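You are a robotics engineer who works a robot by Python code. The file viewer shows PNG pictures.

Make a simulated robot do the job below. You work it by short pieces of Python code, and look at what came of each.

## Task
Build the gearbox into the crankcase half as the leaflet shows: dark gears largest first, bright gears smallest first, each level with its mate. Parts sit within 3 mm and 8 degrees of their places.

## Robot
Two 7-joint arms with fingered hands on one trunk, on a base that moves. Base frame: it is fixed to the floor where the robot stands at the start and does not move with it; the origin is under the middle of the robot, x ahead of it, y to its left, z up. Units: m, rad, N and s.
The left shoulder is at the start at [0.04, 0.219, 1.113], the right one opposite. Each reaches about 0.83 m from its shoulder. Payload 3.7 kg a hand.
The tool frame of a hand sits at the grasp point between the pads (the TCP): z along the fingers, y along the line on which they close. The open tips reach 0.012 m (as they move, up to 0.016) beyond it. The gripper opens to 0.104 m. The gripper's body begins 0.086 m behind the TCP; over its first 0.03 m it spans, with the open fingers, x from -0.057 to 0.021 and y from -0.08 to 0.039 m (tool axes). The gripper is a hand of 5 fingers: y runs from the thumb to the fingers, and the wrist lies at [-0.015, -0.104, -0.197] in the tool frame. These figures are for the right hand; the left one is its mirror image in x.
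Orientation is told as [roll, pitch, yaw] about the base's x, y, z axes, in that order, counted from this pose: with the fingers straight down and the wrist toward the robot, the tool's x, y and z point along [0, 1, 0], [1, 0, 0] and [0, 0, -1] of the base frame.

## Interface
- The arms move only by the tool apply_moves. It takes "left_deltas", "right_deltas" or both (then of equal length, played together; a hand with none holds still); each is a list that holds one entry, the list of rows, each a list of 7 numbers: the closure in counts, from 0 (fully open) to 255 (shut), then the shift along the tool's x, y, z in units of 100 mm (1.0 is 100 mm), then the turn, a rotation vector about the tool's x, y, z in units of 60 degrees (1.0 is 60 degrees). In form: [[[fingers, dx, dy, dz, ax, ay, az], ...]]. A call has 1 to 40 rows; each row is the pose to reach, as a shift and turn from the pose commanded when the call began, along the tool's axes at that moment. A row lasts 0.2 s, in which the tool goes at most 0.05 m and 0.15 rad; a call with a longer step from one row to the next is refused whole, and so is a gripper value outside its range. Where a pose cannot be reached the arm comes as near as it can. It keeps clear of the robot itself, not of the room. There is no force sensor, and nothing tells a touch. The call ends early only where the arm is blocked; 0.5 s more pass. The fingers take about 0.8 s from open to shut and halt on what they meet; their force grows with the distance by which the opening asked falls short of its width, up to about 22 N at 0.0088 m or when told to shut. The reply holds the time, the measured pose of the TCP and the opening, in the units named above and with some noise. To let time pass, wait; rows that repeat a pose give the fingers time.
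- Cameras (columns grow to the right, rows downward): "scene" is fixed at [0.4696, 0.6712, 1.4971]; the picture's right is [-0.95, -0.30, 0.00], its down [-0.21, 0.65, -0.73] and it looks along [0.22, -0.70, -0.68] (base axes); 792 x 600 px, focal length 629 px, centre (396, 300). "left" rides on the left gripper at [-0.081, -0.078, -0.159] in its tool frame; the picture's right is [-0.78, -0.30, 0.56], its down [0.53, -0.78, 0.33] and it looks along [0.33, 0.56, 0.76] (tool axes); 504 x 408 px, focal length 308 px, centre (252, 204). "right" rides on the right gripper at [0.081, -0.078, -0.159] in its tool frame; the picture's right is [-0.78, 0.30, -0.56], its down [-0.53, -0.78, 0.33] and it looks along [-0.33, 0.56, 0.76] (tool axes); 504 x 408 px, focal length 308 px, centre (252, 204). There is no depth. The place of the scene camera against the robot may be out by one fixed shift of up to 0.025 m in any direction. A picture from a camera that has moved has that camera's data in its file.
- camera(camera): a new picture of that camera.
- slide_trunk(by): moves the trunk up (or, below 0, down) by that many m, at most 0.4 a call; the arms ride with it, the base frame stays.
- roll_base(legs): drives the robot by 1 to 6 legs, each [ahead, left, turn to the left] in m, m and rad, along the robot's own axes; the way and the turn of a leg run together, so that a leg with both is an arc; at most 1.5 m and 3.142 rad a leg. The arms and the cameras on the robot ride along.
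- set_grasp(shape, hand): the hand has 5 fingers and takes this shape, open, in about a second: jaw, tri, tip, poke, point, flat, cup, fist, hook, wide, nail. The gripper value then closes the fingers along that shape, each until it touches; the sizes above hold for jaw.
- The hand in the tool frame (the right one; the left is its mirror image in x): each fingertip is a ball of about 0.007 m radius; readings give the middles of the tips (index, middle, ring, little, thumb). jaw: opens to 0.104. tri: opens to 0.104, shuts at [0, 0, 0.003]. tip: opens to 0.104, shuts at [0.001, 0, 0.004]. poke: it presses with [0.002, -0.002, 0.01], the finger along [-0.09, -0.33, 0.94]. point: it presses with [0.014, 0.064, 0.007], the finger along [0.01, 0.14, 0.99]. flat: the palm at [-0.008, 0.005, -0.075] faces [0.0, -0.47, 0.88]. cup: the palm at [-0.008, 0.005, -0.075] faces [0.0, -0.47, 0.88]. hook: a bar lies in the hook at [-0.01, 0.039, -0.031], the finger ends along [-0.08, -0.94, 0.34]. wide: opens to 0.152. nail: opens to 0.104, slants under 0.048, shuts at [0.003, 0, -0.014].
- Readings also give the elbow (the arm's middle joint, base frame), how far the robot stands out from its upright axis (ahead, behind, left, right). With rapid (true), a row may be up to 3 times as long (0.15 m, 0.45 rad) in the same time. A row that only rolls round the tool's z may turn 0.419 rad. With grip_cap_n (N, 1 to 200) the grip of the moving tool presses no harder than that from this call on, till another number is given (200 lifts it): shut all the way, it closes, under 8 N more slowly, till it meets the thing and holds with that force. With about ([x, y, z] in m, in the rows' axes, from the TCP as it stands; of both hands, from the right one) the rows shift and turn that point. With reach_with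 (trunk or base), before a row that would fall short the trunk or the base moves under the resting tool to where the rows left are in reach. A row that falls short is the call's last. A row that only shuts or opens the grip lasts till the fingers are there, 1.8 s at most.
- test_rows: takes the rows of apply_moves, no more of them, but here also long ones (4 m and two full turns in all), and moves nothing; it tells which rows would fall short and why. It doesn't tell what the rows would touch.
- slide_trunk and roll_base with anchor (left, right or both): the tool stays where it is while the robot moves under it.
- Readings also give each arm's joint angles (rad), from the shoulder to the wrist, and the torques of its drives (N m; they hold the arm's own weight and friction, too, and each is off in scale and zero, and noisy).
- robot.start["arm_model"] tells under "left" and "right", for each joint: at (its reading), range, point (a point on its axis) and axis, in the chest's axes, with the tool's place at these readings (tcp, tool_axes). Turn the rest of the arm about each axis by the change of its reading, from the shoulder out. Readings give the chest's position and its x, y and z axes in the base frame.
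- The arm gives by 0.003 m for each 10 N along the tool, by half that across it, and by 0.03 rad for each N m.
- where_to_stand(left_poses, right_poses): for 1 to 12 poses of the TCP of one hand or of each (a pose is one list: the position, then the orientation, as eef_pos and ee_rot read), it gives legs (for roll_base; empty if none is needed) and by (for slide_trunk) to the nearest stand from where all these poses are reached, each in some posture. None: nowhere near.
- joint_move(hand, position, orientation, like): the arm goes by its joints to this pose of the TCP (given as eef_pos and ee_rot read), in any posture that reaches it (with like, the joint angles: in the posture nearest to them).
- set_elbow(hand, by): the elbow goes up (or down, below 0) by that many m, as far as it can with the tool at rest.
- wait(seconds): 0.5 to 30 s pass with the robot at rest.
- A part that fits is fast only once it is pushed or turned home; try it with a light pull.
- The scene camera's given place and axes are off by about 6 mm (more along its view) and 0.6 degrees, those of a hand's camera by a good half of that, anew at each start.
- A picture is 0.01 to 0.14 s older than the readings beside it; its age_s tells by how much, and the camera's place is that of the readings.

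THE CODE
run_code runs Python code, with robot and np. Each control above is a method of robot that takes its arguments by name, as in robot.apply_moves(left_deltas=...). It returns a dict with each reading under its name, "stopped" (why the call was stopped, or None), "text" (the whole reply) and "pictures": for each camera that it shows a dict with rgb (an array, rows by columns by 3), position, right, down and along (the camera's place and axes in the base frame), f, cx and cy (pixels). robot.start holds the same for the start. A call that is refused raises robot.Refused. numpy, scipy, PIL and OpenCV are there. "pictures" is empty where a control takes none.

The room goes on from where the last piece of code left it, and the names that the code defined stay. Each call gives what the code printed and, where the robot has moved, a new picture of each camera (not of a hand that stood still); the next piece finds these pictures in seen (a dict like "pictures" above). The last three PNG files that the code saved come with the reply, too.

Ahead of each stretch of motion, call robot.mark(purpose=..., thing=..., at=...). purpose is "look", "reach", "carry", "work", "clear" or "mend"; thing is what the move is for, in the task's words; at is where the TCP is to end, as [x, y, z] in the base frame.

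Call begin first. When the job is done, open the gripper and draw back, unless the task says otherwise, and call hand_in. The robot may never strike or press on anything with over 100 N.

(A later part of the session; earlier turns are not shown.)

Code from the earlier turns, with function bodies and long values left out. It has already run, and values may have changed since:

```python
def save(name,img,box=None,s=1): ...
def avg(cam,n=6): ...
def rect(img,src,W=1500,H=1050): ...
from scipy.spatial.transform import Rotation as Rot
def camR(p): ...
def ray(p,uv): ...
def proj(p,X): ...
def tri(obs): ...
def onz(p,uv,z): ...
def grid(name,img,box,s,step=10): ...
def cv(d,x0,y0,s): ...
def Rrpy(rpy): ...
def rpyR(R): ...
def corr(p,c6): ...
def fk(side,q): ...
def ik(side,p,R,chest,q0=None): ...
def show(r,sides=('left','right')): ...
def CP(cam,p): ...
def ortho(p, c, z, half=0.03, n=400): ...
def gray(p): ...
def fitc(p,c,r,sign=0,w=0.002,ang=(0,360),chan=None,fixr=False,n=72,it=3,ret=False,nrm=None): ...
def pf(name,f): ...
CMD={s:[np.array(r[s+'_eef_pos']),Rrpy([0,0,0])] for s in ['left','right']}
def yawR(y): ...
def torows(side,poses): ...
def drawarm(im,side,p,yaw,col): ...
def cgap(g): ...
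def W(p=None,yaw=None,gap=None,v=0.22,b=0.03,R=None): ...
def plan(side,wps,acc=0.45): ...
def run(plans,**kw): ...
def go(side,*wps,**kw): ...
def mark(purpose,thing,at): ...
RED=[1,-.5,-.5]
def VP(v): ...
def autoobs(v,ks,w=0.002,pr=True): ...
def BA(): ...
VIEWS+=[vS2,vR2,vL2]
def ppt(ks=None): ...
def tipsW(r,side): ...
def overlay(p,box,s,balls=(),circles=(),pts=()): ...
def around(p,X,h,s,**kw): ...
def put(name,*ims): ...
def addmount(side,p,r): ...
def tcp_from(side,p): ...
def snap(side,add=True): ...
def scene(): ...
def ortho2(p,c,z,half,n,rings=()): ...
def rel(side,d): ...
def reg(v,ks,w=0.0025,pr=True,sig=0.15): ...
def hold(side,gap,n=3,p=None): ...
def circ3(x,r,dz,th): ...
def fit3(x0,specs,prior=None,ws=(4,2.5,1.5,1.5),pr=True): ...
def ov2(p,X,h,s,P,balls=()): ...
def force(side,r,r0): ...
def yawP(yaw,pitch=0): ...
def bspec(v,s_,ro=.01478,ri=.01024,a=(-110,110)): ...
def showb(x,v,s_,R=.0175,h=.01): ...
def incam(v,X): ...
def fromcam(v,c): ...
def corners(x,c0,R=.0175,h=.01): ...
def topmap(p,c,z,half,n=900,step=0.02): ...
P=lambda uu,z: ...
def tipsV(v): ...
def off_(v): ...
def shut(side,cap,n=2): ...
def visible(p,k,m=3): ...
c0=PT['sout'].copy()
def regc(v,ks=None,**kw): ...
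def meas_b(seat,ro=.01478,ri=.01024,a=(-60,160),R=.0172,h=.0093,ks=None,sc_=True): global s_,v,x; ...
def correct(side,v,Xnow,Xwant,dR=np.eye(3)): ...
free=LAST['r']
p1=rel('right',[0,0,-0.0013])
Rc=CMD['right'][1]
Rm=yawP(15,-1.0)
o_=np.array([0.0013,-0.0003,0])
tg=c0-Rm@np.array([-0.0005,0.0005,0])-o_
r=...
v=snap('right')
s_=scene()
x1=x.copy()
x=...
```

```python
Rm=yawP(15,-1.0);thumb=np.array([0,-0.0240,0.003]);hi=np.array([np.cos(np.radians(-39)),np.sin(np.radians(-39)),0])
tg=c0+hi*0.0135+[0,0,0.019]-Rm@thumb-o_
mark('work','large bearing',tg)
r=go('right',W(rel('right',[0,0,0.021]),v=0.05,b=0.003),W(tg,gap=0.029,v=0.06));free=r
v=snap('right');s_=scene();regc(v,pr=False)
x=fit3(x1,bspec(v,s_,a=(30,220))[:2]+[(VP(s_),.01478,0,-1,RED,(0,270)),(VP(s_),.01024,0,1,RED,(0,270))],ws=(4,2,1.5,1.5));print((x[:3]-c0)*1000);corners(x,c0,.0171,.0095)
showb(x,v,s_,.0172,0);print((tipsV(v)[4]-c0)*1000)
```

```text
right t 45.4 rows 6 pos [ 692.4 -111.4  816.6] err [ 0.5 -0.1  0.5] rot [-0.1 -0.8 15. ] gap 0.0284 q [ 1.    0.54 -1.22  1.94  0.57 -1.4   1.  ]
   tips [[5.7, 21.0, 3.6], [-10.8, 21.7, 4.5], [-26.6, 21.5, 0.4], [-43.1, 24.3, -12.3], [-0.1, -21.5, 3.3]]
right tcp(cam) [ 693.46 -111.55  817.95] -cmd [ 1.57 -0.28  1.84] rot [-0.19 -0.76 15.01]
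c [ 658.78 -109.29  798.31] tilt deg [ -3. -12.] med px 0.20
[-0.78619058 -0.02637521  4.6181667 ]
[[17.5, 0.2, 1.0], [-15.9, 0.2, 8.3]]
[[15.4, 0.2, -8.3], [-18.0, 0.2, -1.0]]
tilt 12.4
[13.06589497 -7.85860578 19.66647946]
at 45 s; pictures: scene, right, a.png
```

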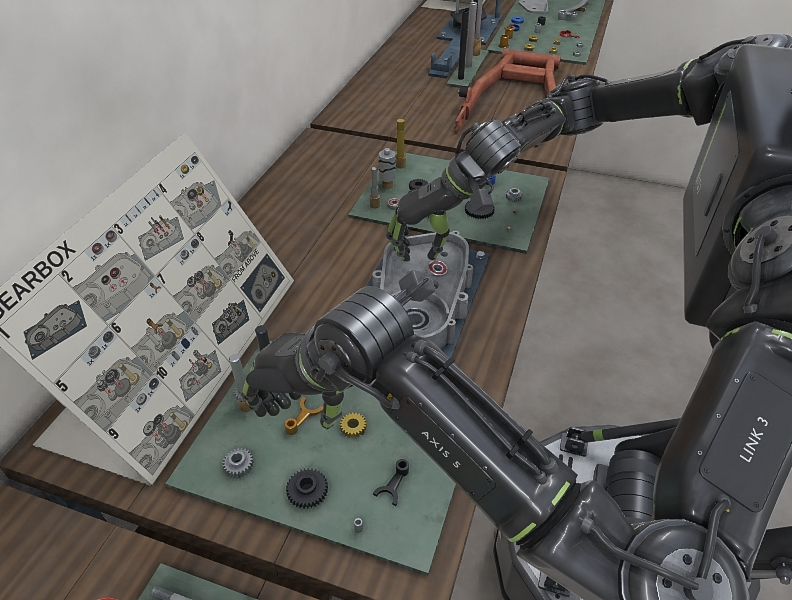

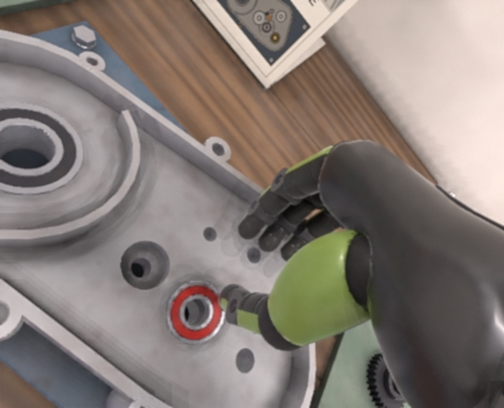

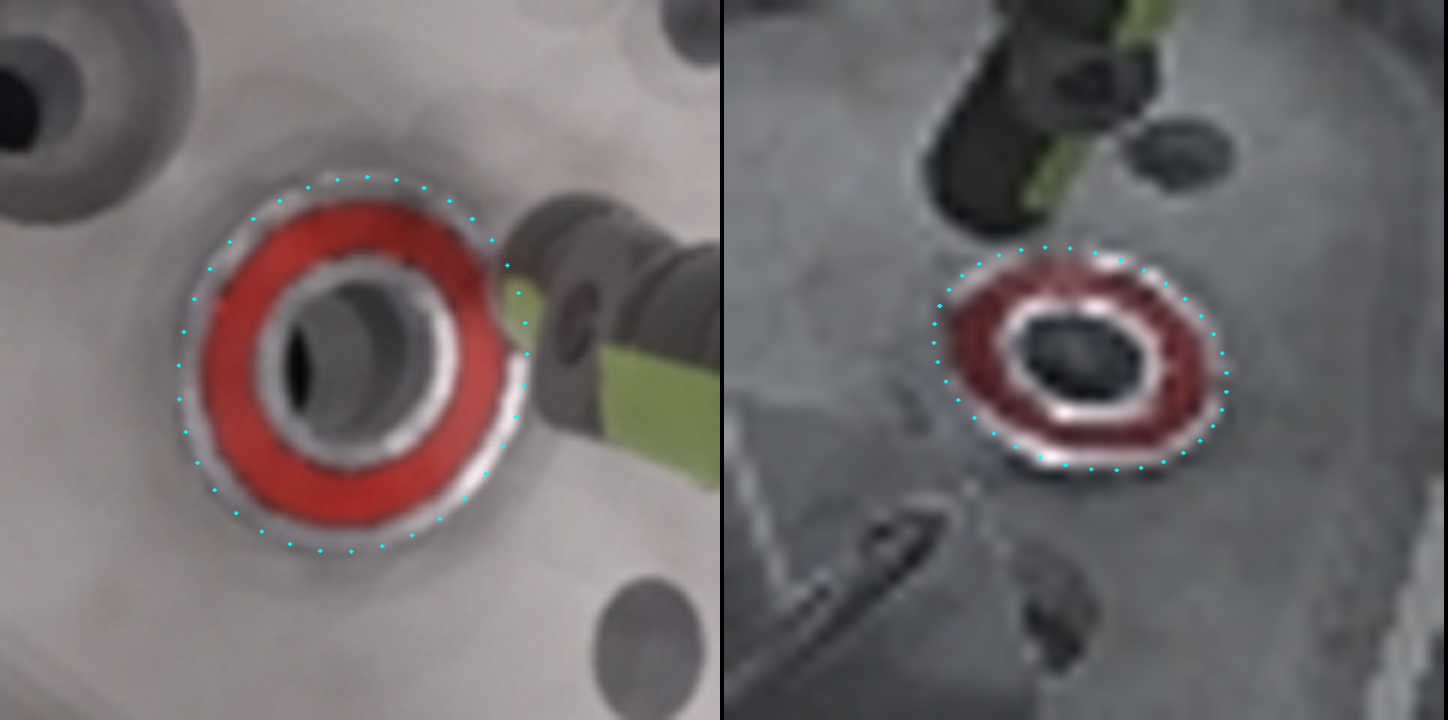

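```python
tnow=tipsV(v)[4];hi=np.array([-x[4],x[3],0]);hi/=np.linalg.norm(hi)
d=c0+hi*0.0148+[0.001,0,0]-tnow;d[2]=0
p1=rel('right',d+[0,0,-0.006]);p2=p1+[-0.0008,0,-0.0105]
mark('work','large bearing',p2)
r=go('right',W(p1,v=0.03,b=0.001),W(p2,v=0.015));print(force('right',r,free).round(1))
v=snap('right');s_=scene();regc(v,pr=False);print((tipsV(v)[4]-c0)*1000)
x=fit3(x,bspec(v,s_,a=(50,200))[:2]+[(VP(s_),.01478,0,-1,RED,(40,240)),(VP(s_),.01024,0,1,RED,(40,240))],ws=(6,4,2,1.5,1.5));print((x[:3]-c0)*1000);corners(x,c0,.0171,.0095)
showb(x,v,s_,.0172,0)
```

```text
right t 46.8 rows 5 pos [ 693.3 -105.   809.2] err [-0.1  2.   9.6] rot [ 0.  -0.8 15.1] gap 0.0297 q [ 0.99  0.52 -1.23  1.91  0.55 -1.38  1.  ]
   tips [[5.7, 21.0, 3.6], [-10.8, 21.7, 4.5], [-26.6, 21.5, 0.4], [-43.1, 24.3, -12.3], [-1.6, -22.7, 2.7]]
[-1.5 -1.3 15.1]
right tcp(cam) [ 694.07 -105.74  808.9 ] -cmd [0.7  1.26 9.29] rot [-0.08 -0.83 15.14]
[13.03154459 -3.89178006 12.25622132]
c [ 658.64 -109.11  798.6 ] tilt deg [ -2.6 -12.6] med px 0.15
[-0.9284835   0.16194872  4.90597271]
[[17.6, 0.0, 1.1], [-15.7, 0.0, 8.7]]
[[15.5, 0.0, -8.2], [-17.8, 0.0, -0.6]]
tilt 12.9
at 47 s; pictures: scene, right, a.png
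```

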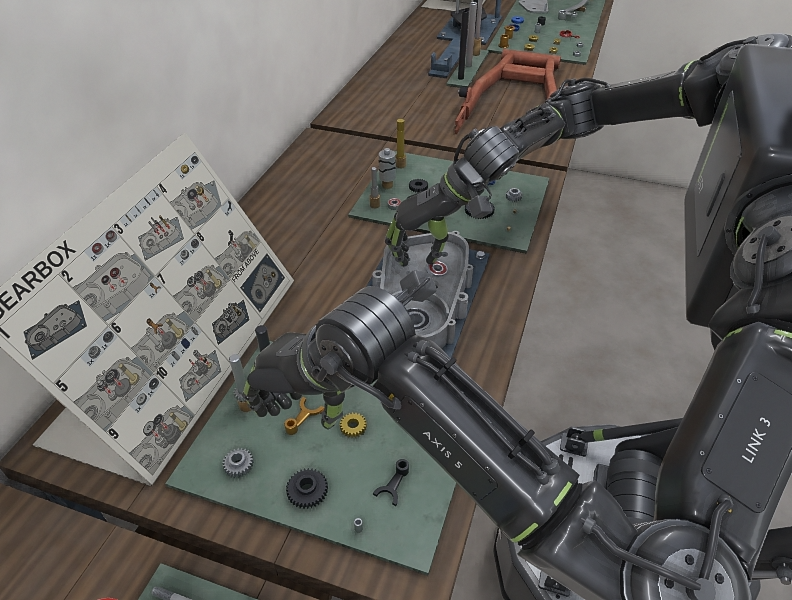

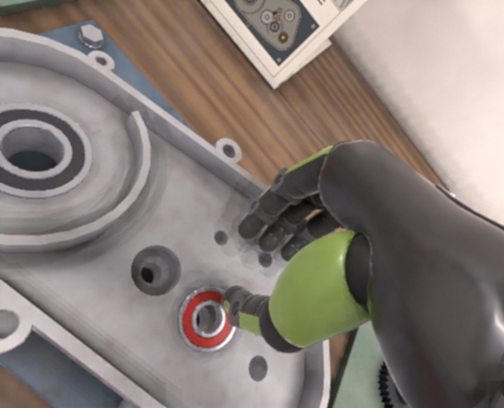

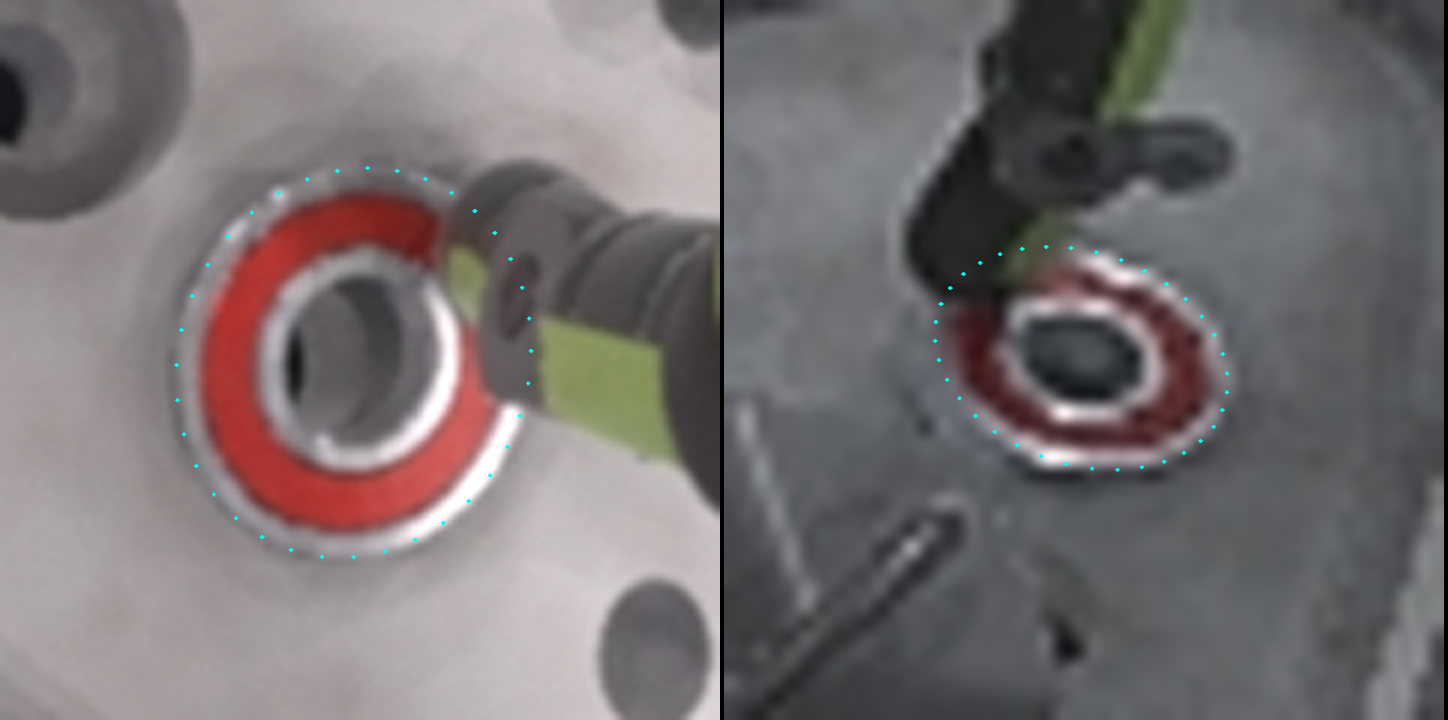

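```python
hi=np.array([-x[4],x[3],0]);hi/=np.linalg.norm(hi);az=np.degrees(np.arctan2(hi[1],hi[0]));print(az)
Rm=yawP(az,-4);thumb=np.array([-0.0005,-0.0132,0.003])
tg=x[:3]+hi*0.0012+[0,0,0.009]-Rm@thumb-o_
mark('mend','large bearing',tg)
r=go('right',W(rel('right',[0,0,0.018]),v=0.05,b=0.003),W(tg+[0,0,0.002],R=Rm,gap=0.011,v=0.12,b=0.001),W(tg,v=0.03));free=r
v=snap('right');s_=scene();regc(v,pr=False)
def rel_hi(P): P=np.atleast_2d(P)-c0;return (np.c_[P@hi,P@np.array([-hi[1],hi[0],0]),P[:,2]]*1000).round(1).tolist()
print(rel_hi(tipsV(v)),rel_hi(x[:3]));showb(x,v,s_,.0172,0)
```

```text
-11.894100405563433
right t 49.2 rows 10 pos [ 669.3 -111.8  810.6] err [-2.  -0.6 -0.9] rot [  0.   -4.  -11.8] gap 0.0117 q [ 0.94  0.4  -1.26  1.98  0.31 -1.79  1.46]
   tips [[6.0, 13.1, 4.3], [-11.0, 13.3, 4.1], [-26.6, 12.9, 0.0], [-41.8, 15.1, -11.3], [-0.2, -14.5, 2.9]]
right tcp(cam) [ 671.9  -112.5   811.88] -cmd [ 0.61 -1.27  0.37] rot [ -0.23  -4.04 -11.97]
[[25.9, 5.9, 13.8], [26.0, -11.1, 14.1], [25.3, -26.7, 18.2], [26.7, -41.8, 29.7], [-1.8, -0.3, 13.3]] [[-0.9, -0.0, 4.9]]
at 49 s; pictures: scene, right, a.png
```

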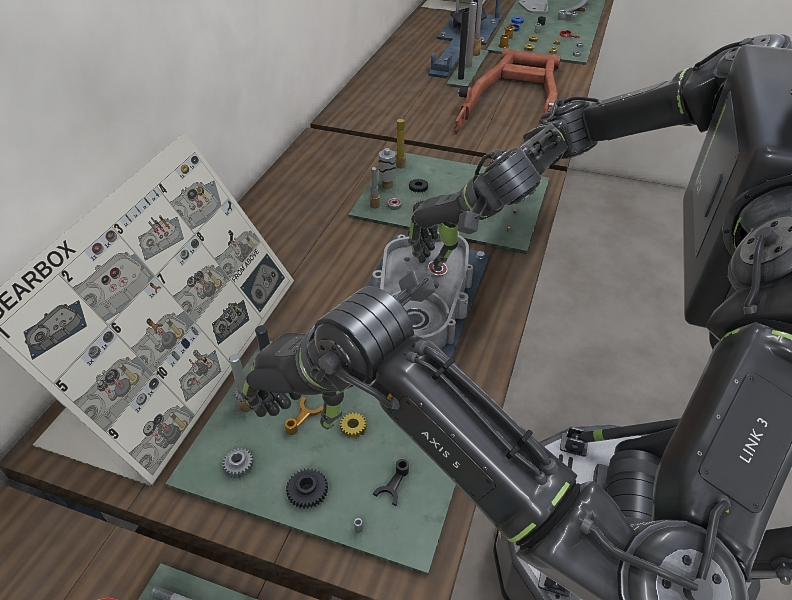

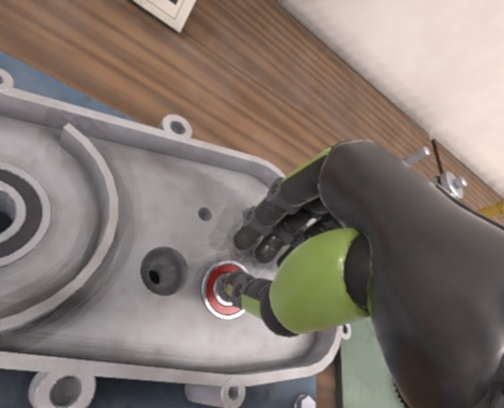

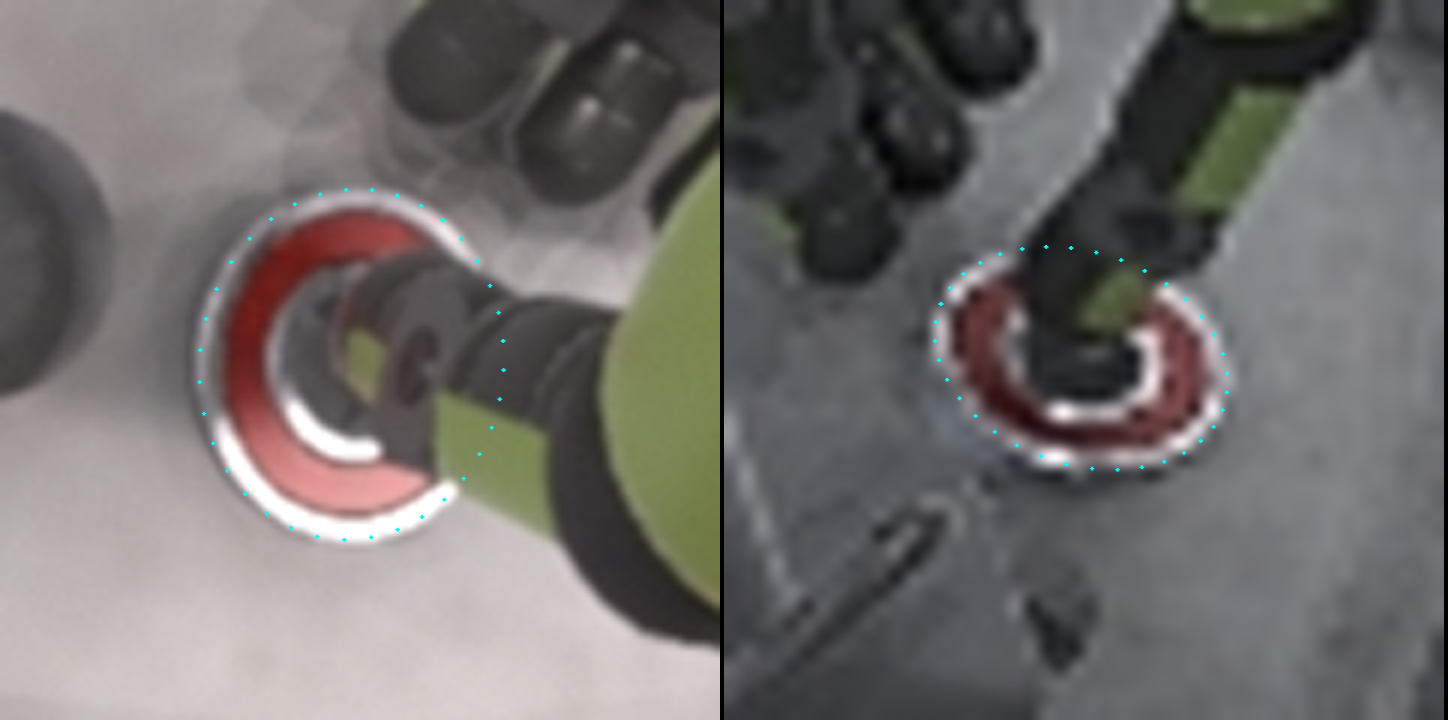

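```python
lat=np.array([-hi[1],hi[0],0])
p1=rel('right',hi*0.003+lat*0.0009+[0,0,-0.003]);p2=p1+[0,0,-0.0062]
pl=plan('right',[W(p1,v=0.03,b=0.001),W(p2,v=0.02)])
Rc=CMD['right'][1]
pl+=[(p2-hi*0.002,Rc,cgap(0.007)),(p2-hi*0.004,Rc,cgap(0.003)),(p2-hi*0.004,Rc,255)]
r=run({'right':pl},grip_cap_n=6);print(force('right',r,free).round(1))
v=snap('right');s_=scene();regc(v,pr=False);print(rel_hi(tipsV(v)))
def fitb(a1=(70,215),a2=(60,240)):
    global x
    x=fit3(x,bspec(v,s_,a=a1)[:2]+[(VP(s_),.01478,0,-1,RED,a2),(VP(s_),.01024,0,1,RED,a2)],ws=(4,2,1.5,1.5));print((x[:3]-c0)*1000);corners(x,c0,.0171,.009);showb(x,v,s_,.0172,0)
fitb((50,190),(50,180))
```

```text
right t 51.2 rows 6 pos [ 671.  -111.5  803.7] err [ 0.5 -1.4  1.4] rot [  0.   -3.9 -11.8] gap 0.0054 q [ 0.93  0.4  -1.27  1.97  0.3  -1.78  1.46]
   tips [[6.0, 8.3, 4.7], [-10.3, 9.6, 2.9], [-26.6, 5.2, 0.6], [-42.8, 7.2, -12.0], [-0.3, -10.3, 1.9]]
[-1.4  0.6  0.9]
right tcp(cam) [ 670.4  -109.56  803.14] -cmd [-0.1   0.59  0.82] rot [ -0.14  -3.95 -11.7 ]
[[19.9, 6.9, 5.3], [21.1, -9.4, 7.2], [16.6, -25.7, 9.2], [17.8, -41.9, 22.0], [1.2, 0.6, 6.8]]
c [ 658.66 -108.33  799.49] tilt deg [ -9.2 -10.5] med px 0.16
[-0.90537185  0.93680884  5.79723798]
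[[17.9, -0.1, 1.7], [-15.3, -0.1, 9.9]]
[[15.7, -0.1, -7.1], [-17.5, -0.1, 1.2]]
tilt 13.9
at 51 s; pictures: scene, right, a.png
```

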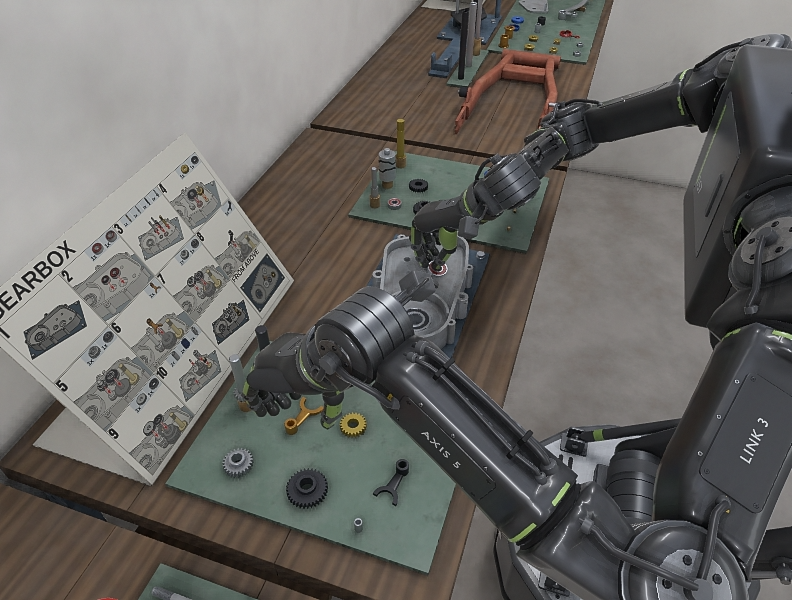

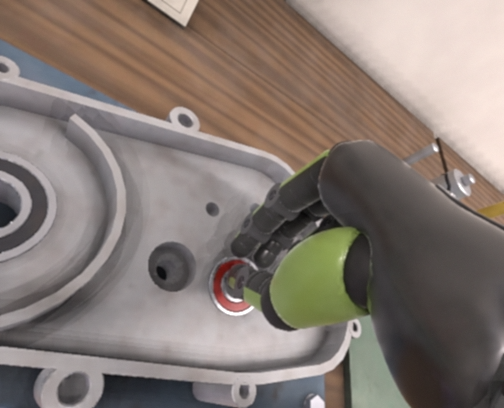

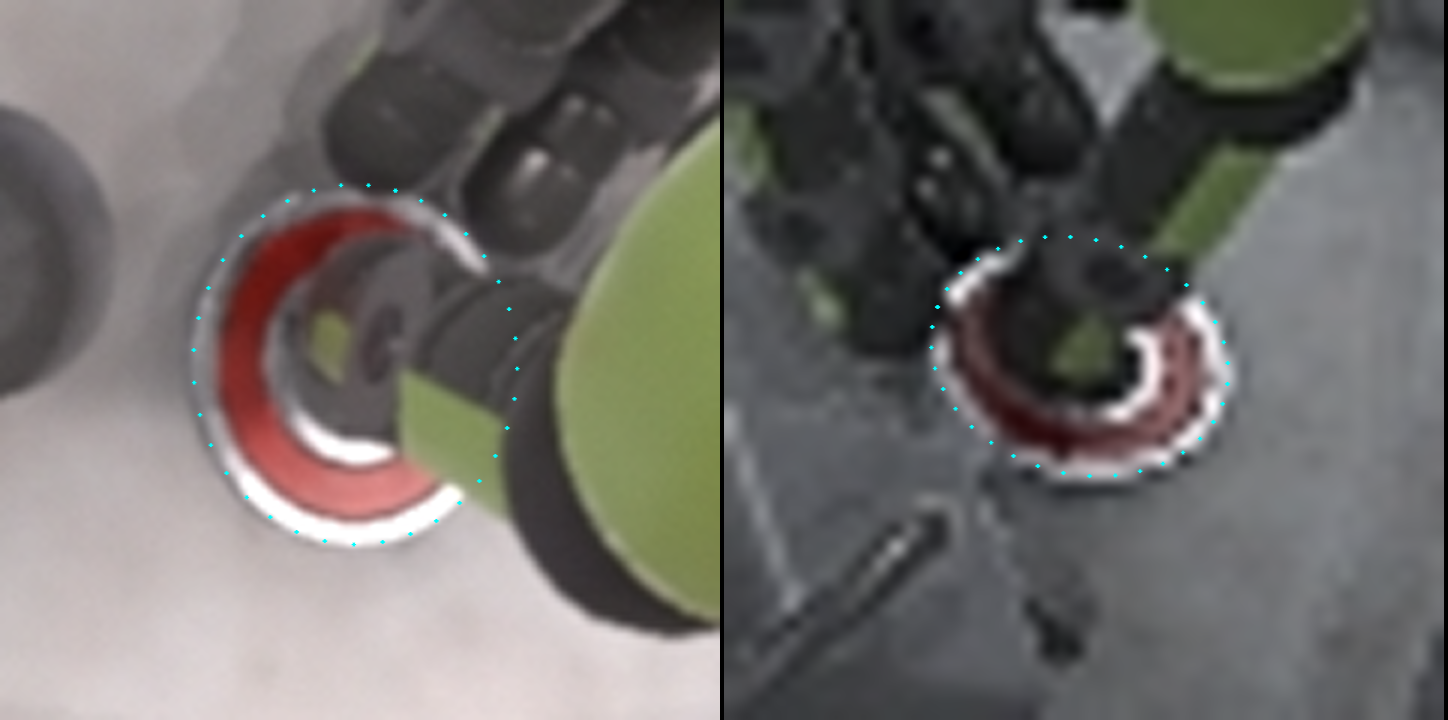

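```python
h2=np.array([-x[4],x[3],0]);h2/=np.linalg.norm(h2);a=np.arctan2(h2[1],h2[0]);cor=circ3(x,.0171,-.009,np.array([a]))[0]
dR=Rot.from_rotvec([-x[3]*.7,-x[4]*.7,0]).as_matrix()
p1,R1=correct('right',v,cor,cor-h2*0.001+[0,0,-0.0008],dR)
r=go('right',W(p1,R=R1,v=0.04));print(force('right',r,free).round(1))
v=snap('right');s_=scene();regc(v,pr=False);print(rel_hi(tipsV(v)));x[3:]*=0.6;x[2]+=0.001
fitb((50,190),(50,180))
```

```text
right t 53.1 rows 8 pos [ 670.7 -109.9  803.7] err [-0.2  0.6  0.9] rot [  4.7   4.2 -11.9] gap 0.0071 q [ 0.91  0.43 -1.16  1.94  0.46 -1.71  1.42]
   tips [[6.7, 7.5, 3.1], [-10.3, 9.6, 2.9], [-27.0, 3.4, -0.2], [-42.8, 7.2, -12.0], [-0.3, -6.9, 0.9]]
[-0.8 -0.3  2.8]
right tcp(cam) [ 671.05 -109.63  804.17] -cmd [0.17 0.85 1.42] rot [  4.59   4.25 -11.85]
[[18.8, 8.9, 6.8], [20.9, -8.0, 5.5], [14.8, -25.0, 7.7], [19.4, -41.7, 17.8], [4.6, 1.7, 9.5]]
c [ 658.49 -108.13  800.8 ] tilt deg [-19.1 -13.6] med px 0.10
[-1.07812268  1.14220691  7.10302163]
[[17.3, 0.2, 0.3], [-14.1, 0.2, 13.9]]
[[13.7, 0.2, -7.9], [-17.7, 0.2, 5.6]]
tilt 23.4
at 53 s; pictures: scene, right, a.png
```

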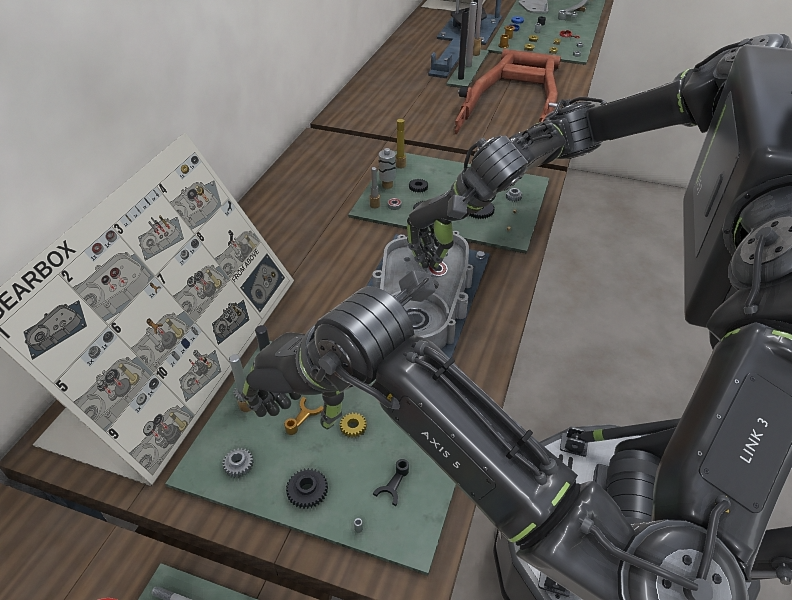

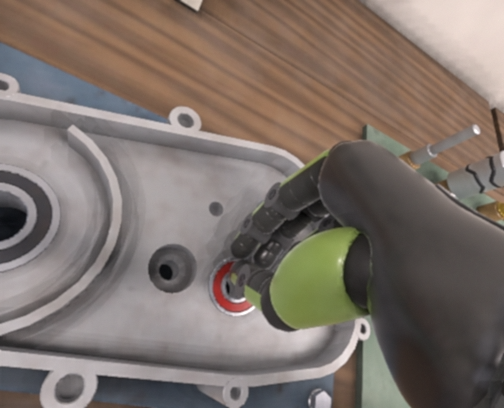

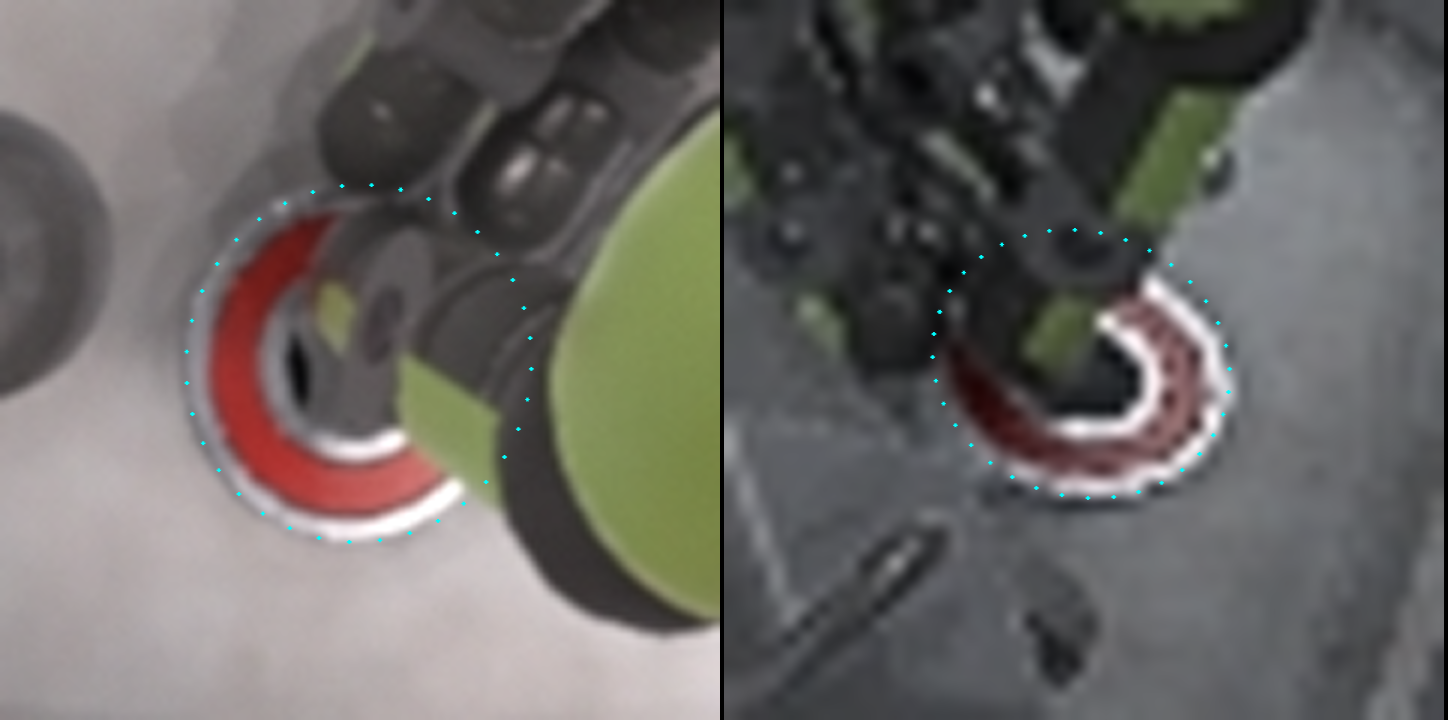

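```python
Rm=yawP(az,-1);thumb=np.array([0,-0.0165,0.003]);o_=off_(v)*[1,1,0];print(o_)
tg=c0+hi*0.001+[0,0,0.0065]-Rm@thumb-o_
Rc=CMD['right'][1];p0=CMD['right'][0];sl=lambda k:Rot.from_rotvec(Rot.from_matrix(Rm@Rc.T).as_rotvec()*k).as_matrix()@Rc
pl=[(p0+(tg-p0)*k,sl(k),cgap(0.003+0.013*k)) for k in (.25,.5,.75,1)]
r=run({'right':pl});print(force('right',r,free).round(1))
v=snap('right');s_=scene();regc(v,pr=False);print(rel_hi(tipsV(v)));x[3:]*=0.7;x[2]-=0.0015
fitb((50,190),(50,180))
```

```text
[0.00040192 0.00075983 0.        ]
right t 54.3 rows 4 pos [ 675.1 -113.6  804.5] err [-1.1  0.   1. ] rot [  0.1  -0.9 -12. ] gap 0.0173 q [ 0.93  0.41 -1.23  1.94  0.36 -1.76  1.42]
   tips [[5.3, 14.6, 3.2], [-10.8, 14.7, 4.1], [-27.2, 16.3, 0.0], [-43.1, 18.3, -11.9], [-0.7, -17.7, 3.8]]
[ 0.7  0.1 -1.1]
right tcp(cam) [ 676.11 -113.47  803.66] -cmd [-0.13  0.15  0.18] rot [  0.12  -0.84 -12.17]
[[31.9, 3.9, 7.0], [32.0, -12.2, 6.1], [33.4, -28.6, 10.2], [35.2, -44.5, 22.1], [-0.4, -1.9, 6.0]]
c [ 658.45 -108.27  800.06] tilt deg [-13.4 -11. ] med px 0.14
[-1.11411132  0.99322123  6.36389311]
[[17.8, 0.2, 1.3], [-14.9, 0.2, 11.4]]
[[15.1, 0.2, -7.3], [-17.5, 0.2, 2.9]]
tilt 17.3
at 54 s; pictures: scene, right, a.png
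```

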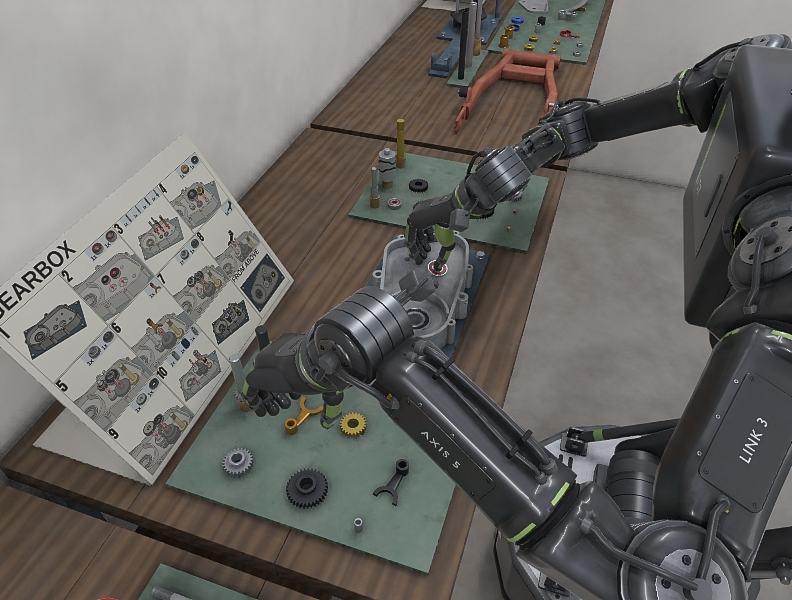

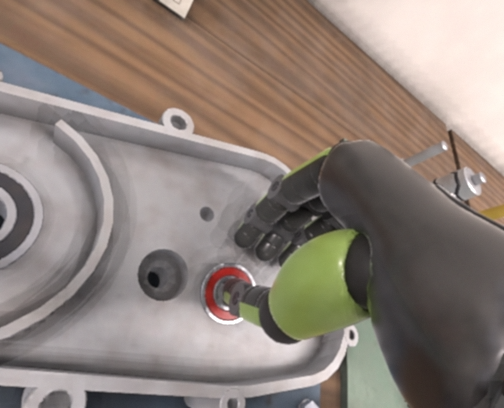

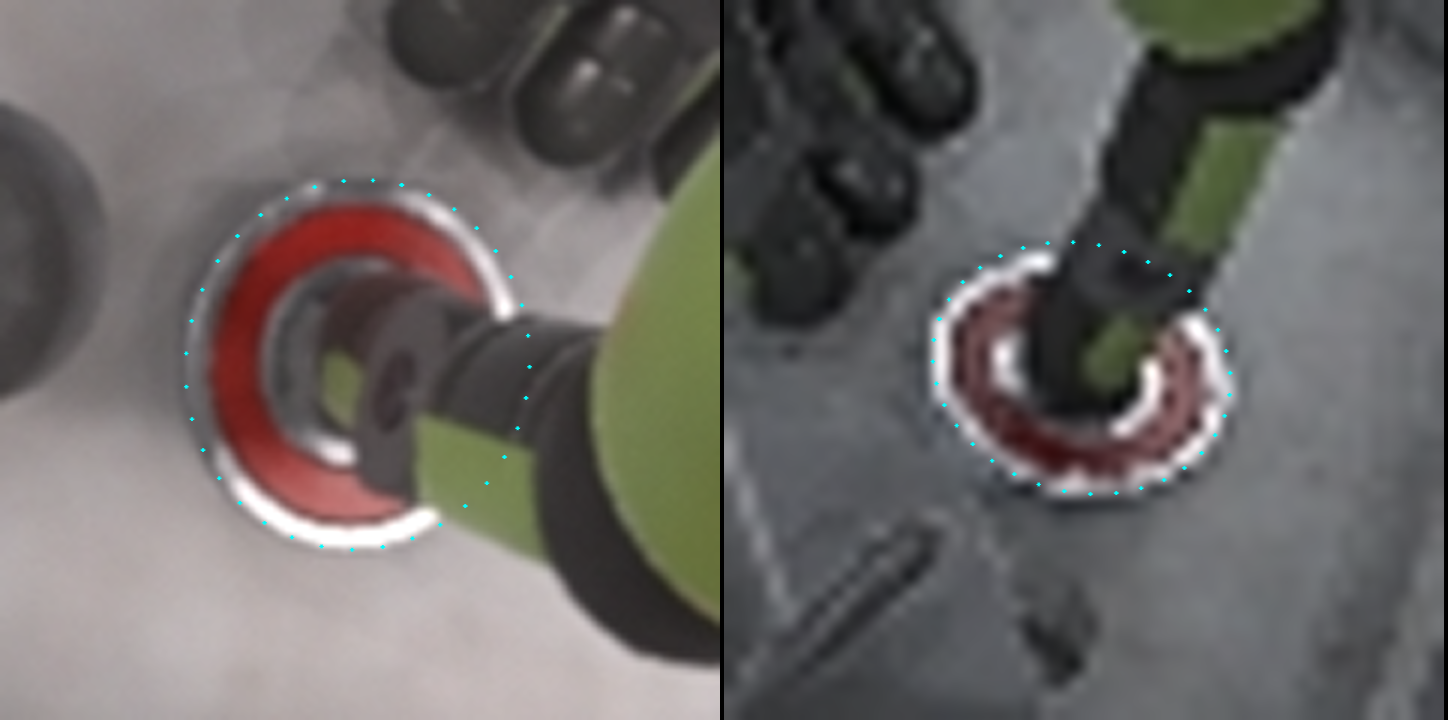

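```python
h2=np.array([np.cos(np.radians(-52)),np.sin(np.radians(-52)),0])
p1=rel('right',h2*0.0115+[0,0,0.002])
bx=c0+h2*0.0115;Rm=yawP(35,-1.5);inh=np.array([-0.0025,0.0012,0])
tg=np.r_[(bx-Rm@inh-o_)[:2],c0[2]+0.026]
mark('mend','large bearing',tg)
r=go('right',W(p1,v=0.015,b=0.0005),W(p1+[-0.004,0,0.018],v=0.04,b=0.004),W(tg,R=Rm,gap=0.041,v=0.2));free=r
v=snap('right');s_=scene();regc(v,pr=False);VIEWS.append(v)
x=fit3(np.r_[bx+[0,0,.0092],0,0],bspec(v,s_,a=(-20,200)),ws=(6,4,2,1.5,1.5));print((x[:3]-c0)*1000);showb(x,v,s_,.0171,0.009)
```

```text
right t 57.8 rows 15 pos [ 664.8 -117.8  820. ] err [ 1.  -0.1  0.3] rot [-0.1 -1.3 35.2] gap 0.0407 q [ 1.01  0.68 -1.23  2.02  0.76 -1.17  0.67]
   tips [[6.6, 26.7, 3.2], [-11.0, 28.2, 3.0], [-27.3, 27.8, -0.6], [-43.3, 29.8, -12.1], [-1.5, -27.9, 3.0]]
right tcp(cam) [ 664.14 -118.54  819.07] -cmd [ 0.32 -0.81 -0.63] rot [ 2.000e-02 -1.300e+00  3.522e+01]
c [ 665.92 -118.43  801.39] tilt deg [ 23.6 -21.4] med px 0.67
[ 6.35641574 -9.16370243  7.69363637]
at 58 s; pictures: scene, right, a.png
```

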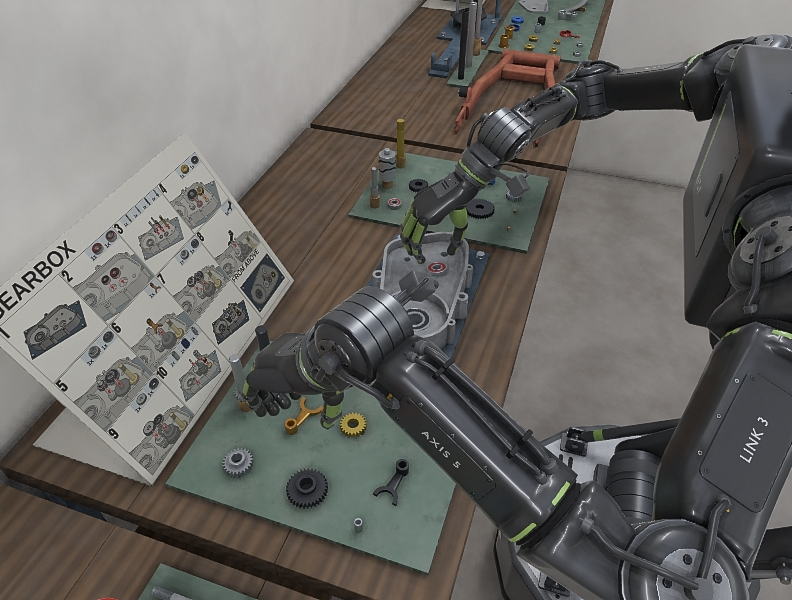

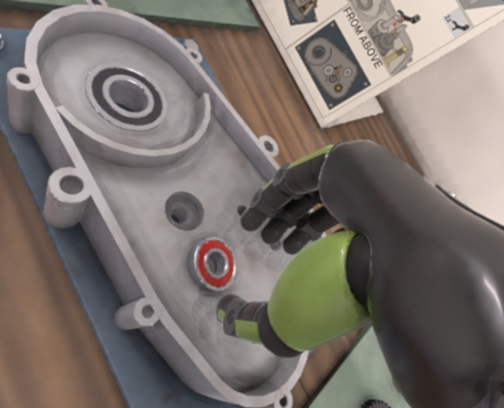

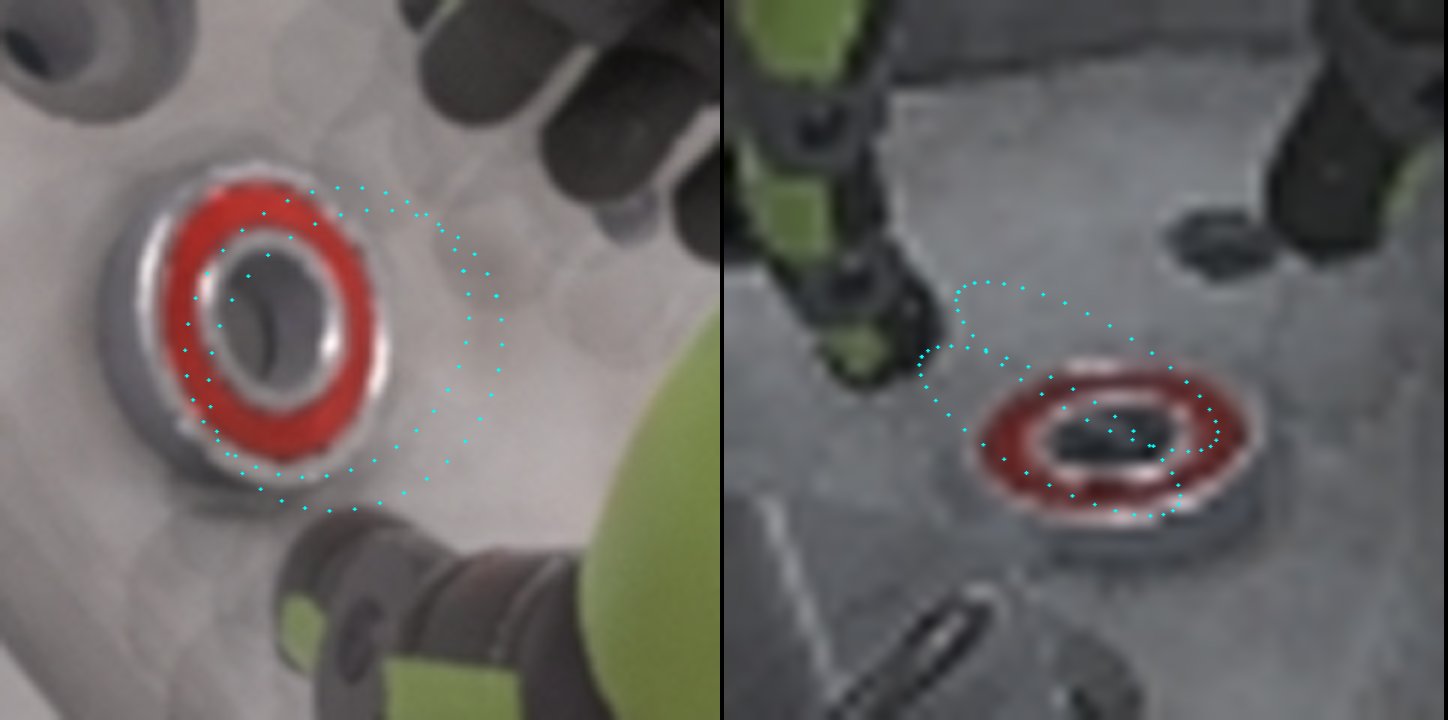

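```python
x=fit3(np.r_[c0+[0,0,.005],0.15,0.1],bspec(v,s_,a=(-180,180))[:2]+[(VP(s_),.01478,0,-1,RED,(0,360)),(VP(s_),.01024,0,1,RED,(0,360))],ws=(6,4,2,1.5,1.5));print((x[:3]-c0)*1000);corners(x,c0,.0171,.009);showb(x,v,s_,.0171,0.009)
```

```text
c [ 660.4  -109.72  798.75] tilt deg [6.1 9.1] med px 0.24
[ 0.83895098 -0.45237752  5.05661285]
[[17.7, 0.1, 1.8], [-15.8, 0.1, 8.3]]
[[16.0, 0.1, -7.0], [-17.6, 0.1, -0.5]]
tilt 11.0
at 58 s; pictures: a.png
```

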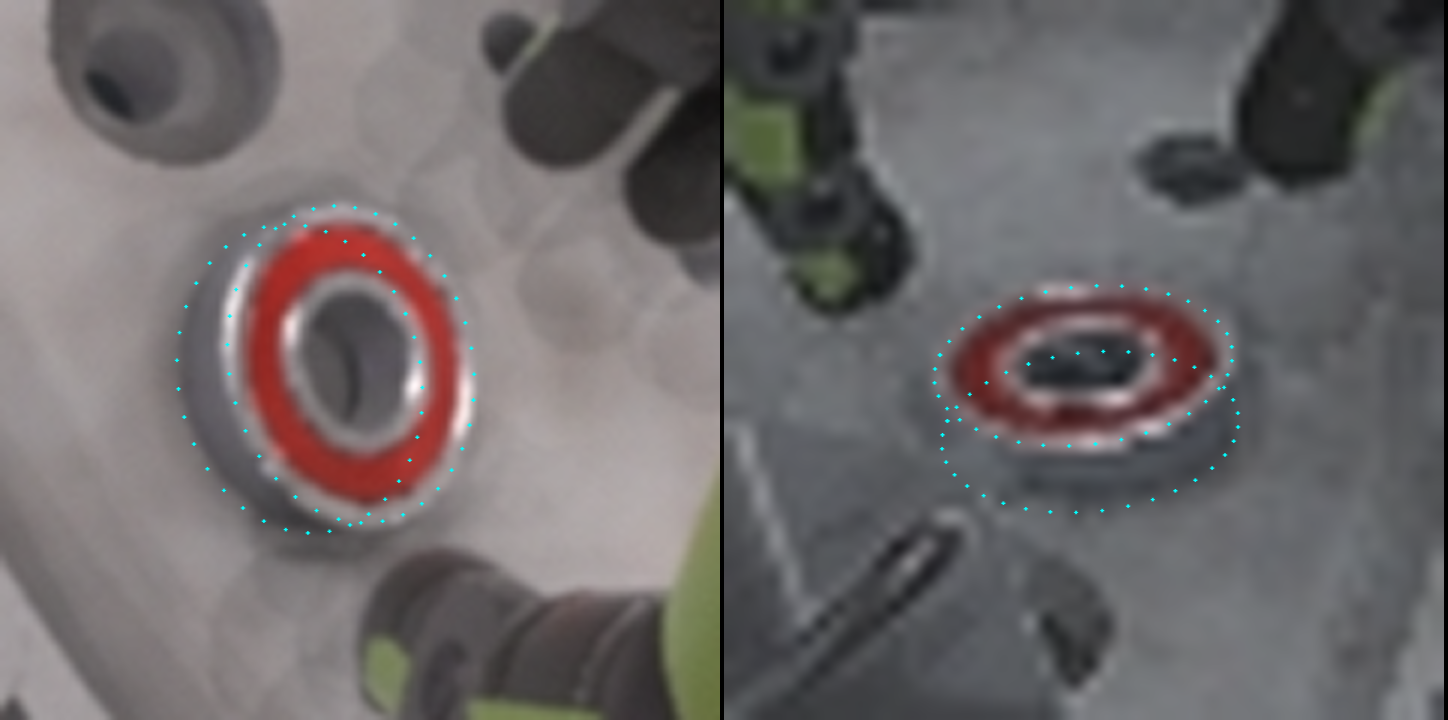

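```python
tnow=tipsV(v)[4];hi=np.array([-x[4],x[3],0]);hi/=np.linalg.norm(hi);ty=v['R2'][:,1]
d=x[:3]+hi*0.014+ty*0.0015-tnow;d[2]=0;print(d,tnow-c0)
p1=rel('right',d+[0,0,c0[2]+0.015-tnow[2]]);p2=p1+[0,0,-0.0105]
mark('work','large bearing',p2)
r=go('right',W(p1+[0,0,0.003],v=0.05,b=0.002),W(p2,v=0.015));print(force('right',r,free).round(1))
v=snap('right');s_=scene();regc(v,pr=False);print((tipsV(v)[4]-c0)*1000)
put('b.png',around(VP(v),c0,50,7,circles=[(c0,.0175)]),around(VP(s_),c0,25,14,circles=[(c0,.0175)]))
```

```text
[0.00633274 0.03467654 0.        ] [-0.01593143 -0.02652286  0.02240481]
right t 59.9 rows 8 pos [671.2 -81.3 805.1] err [1.  1.8 3.3] rot [ 0.  -1.2 35.1] gap 0.0422 q [ 1.    0.56 -1.26  1.93  0.7  -1.19  0.7 ]
   tips [[6.6, 26.7, 3.2], [-11.0, 28.2, 3.0], [-27.3, 27.8, -0.6], [-43.3, 29.8, -12.1], [-0.5, -29.6, 2.9]]
[-1.7 -0.5  5.8]
right tcp(cam) [672.22 -84.44 805.47] -cmd [ 2.06 -1.38  3.68] rot [-3.000e-02 -1.190e+00  3.517e+01]
[-11.30681626   8.88447271   7.35837283]
at 60 s; pictures: scene, right, b.png
```

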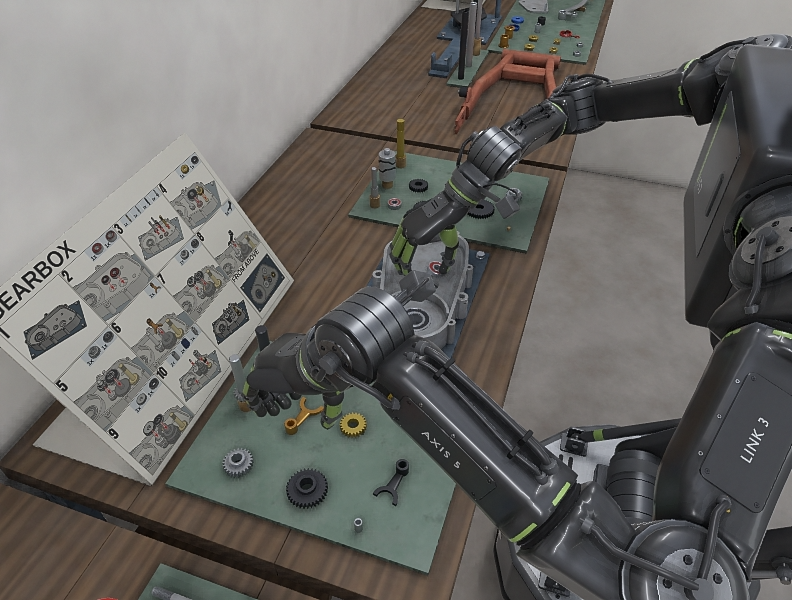

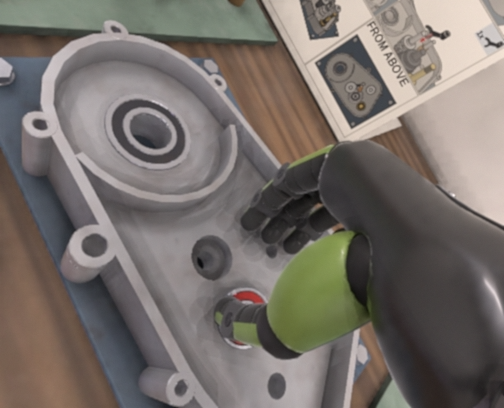

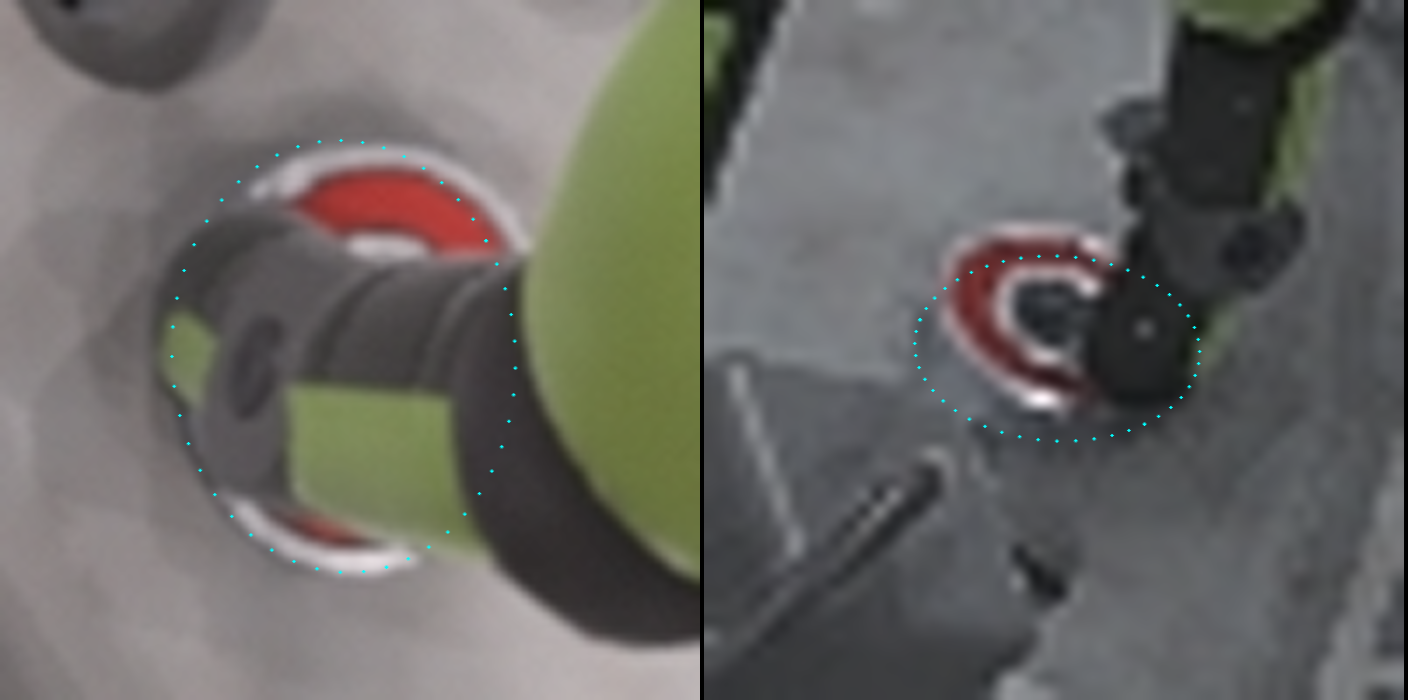

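```python
x=fit3(np.r_[c0+[0,0,.005],-0.05,-0.1],[(VP(v),.01478,0,-1,RED,(-10,75)),(VP(v),.01024,0,1,RED,(10,50)),(VP(v),.01478,0,-1,RED,(205,225)),(VP(s_),.01478,0,-1,RED,(-100,100)),(VP(s_),.01024,0,1,RED,(-100,100))],ws=(5,3,2,1.5,1.5));print((x[:3]-c0)*1000);corners(x,c0,.0171,.009);showb(x,v,s_,.0171,0.0)
```

```text
c [ 658.25 -109.23  798.33] tilt deg [  4.5 -16.1] med px 0.30
[-1.31920095  0.03750603  4.63699403]
[[17.6, -0.4, -0.3], [-15.1, -0.4, 9.5]]
[[15.1, -0.4, -8.9], [-17.7, -0.4, 0.9]]
tilt 16.7
at 60 s; pictures: a.png
```

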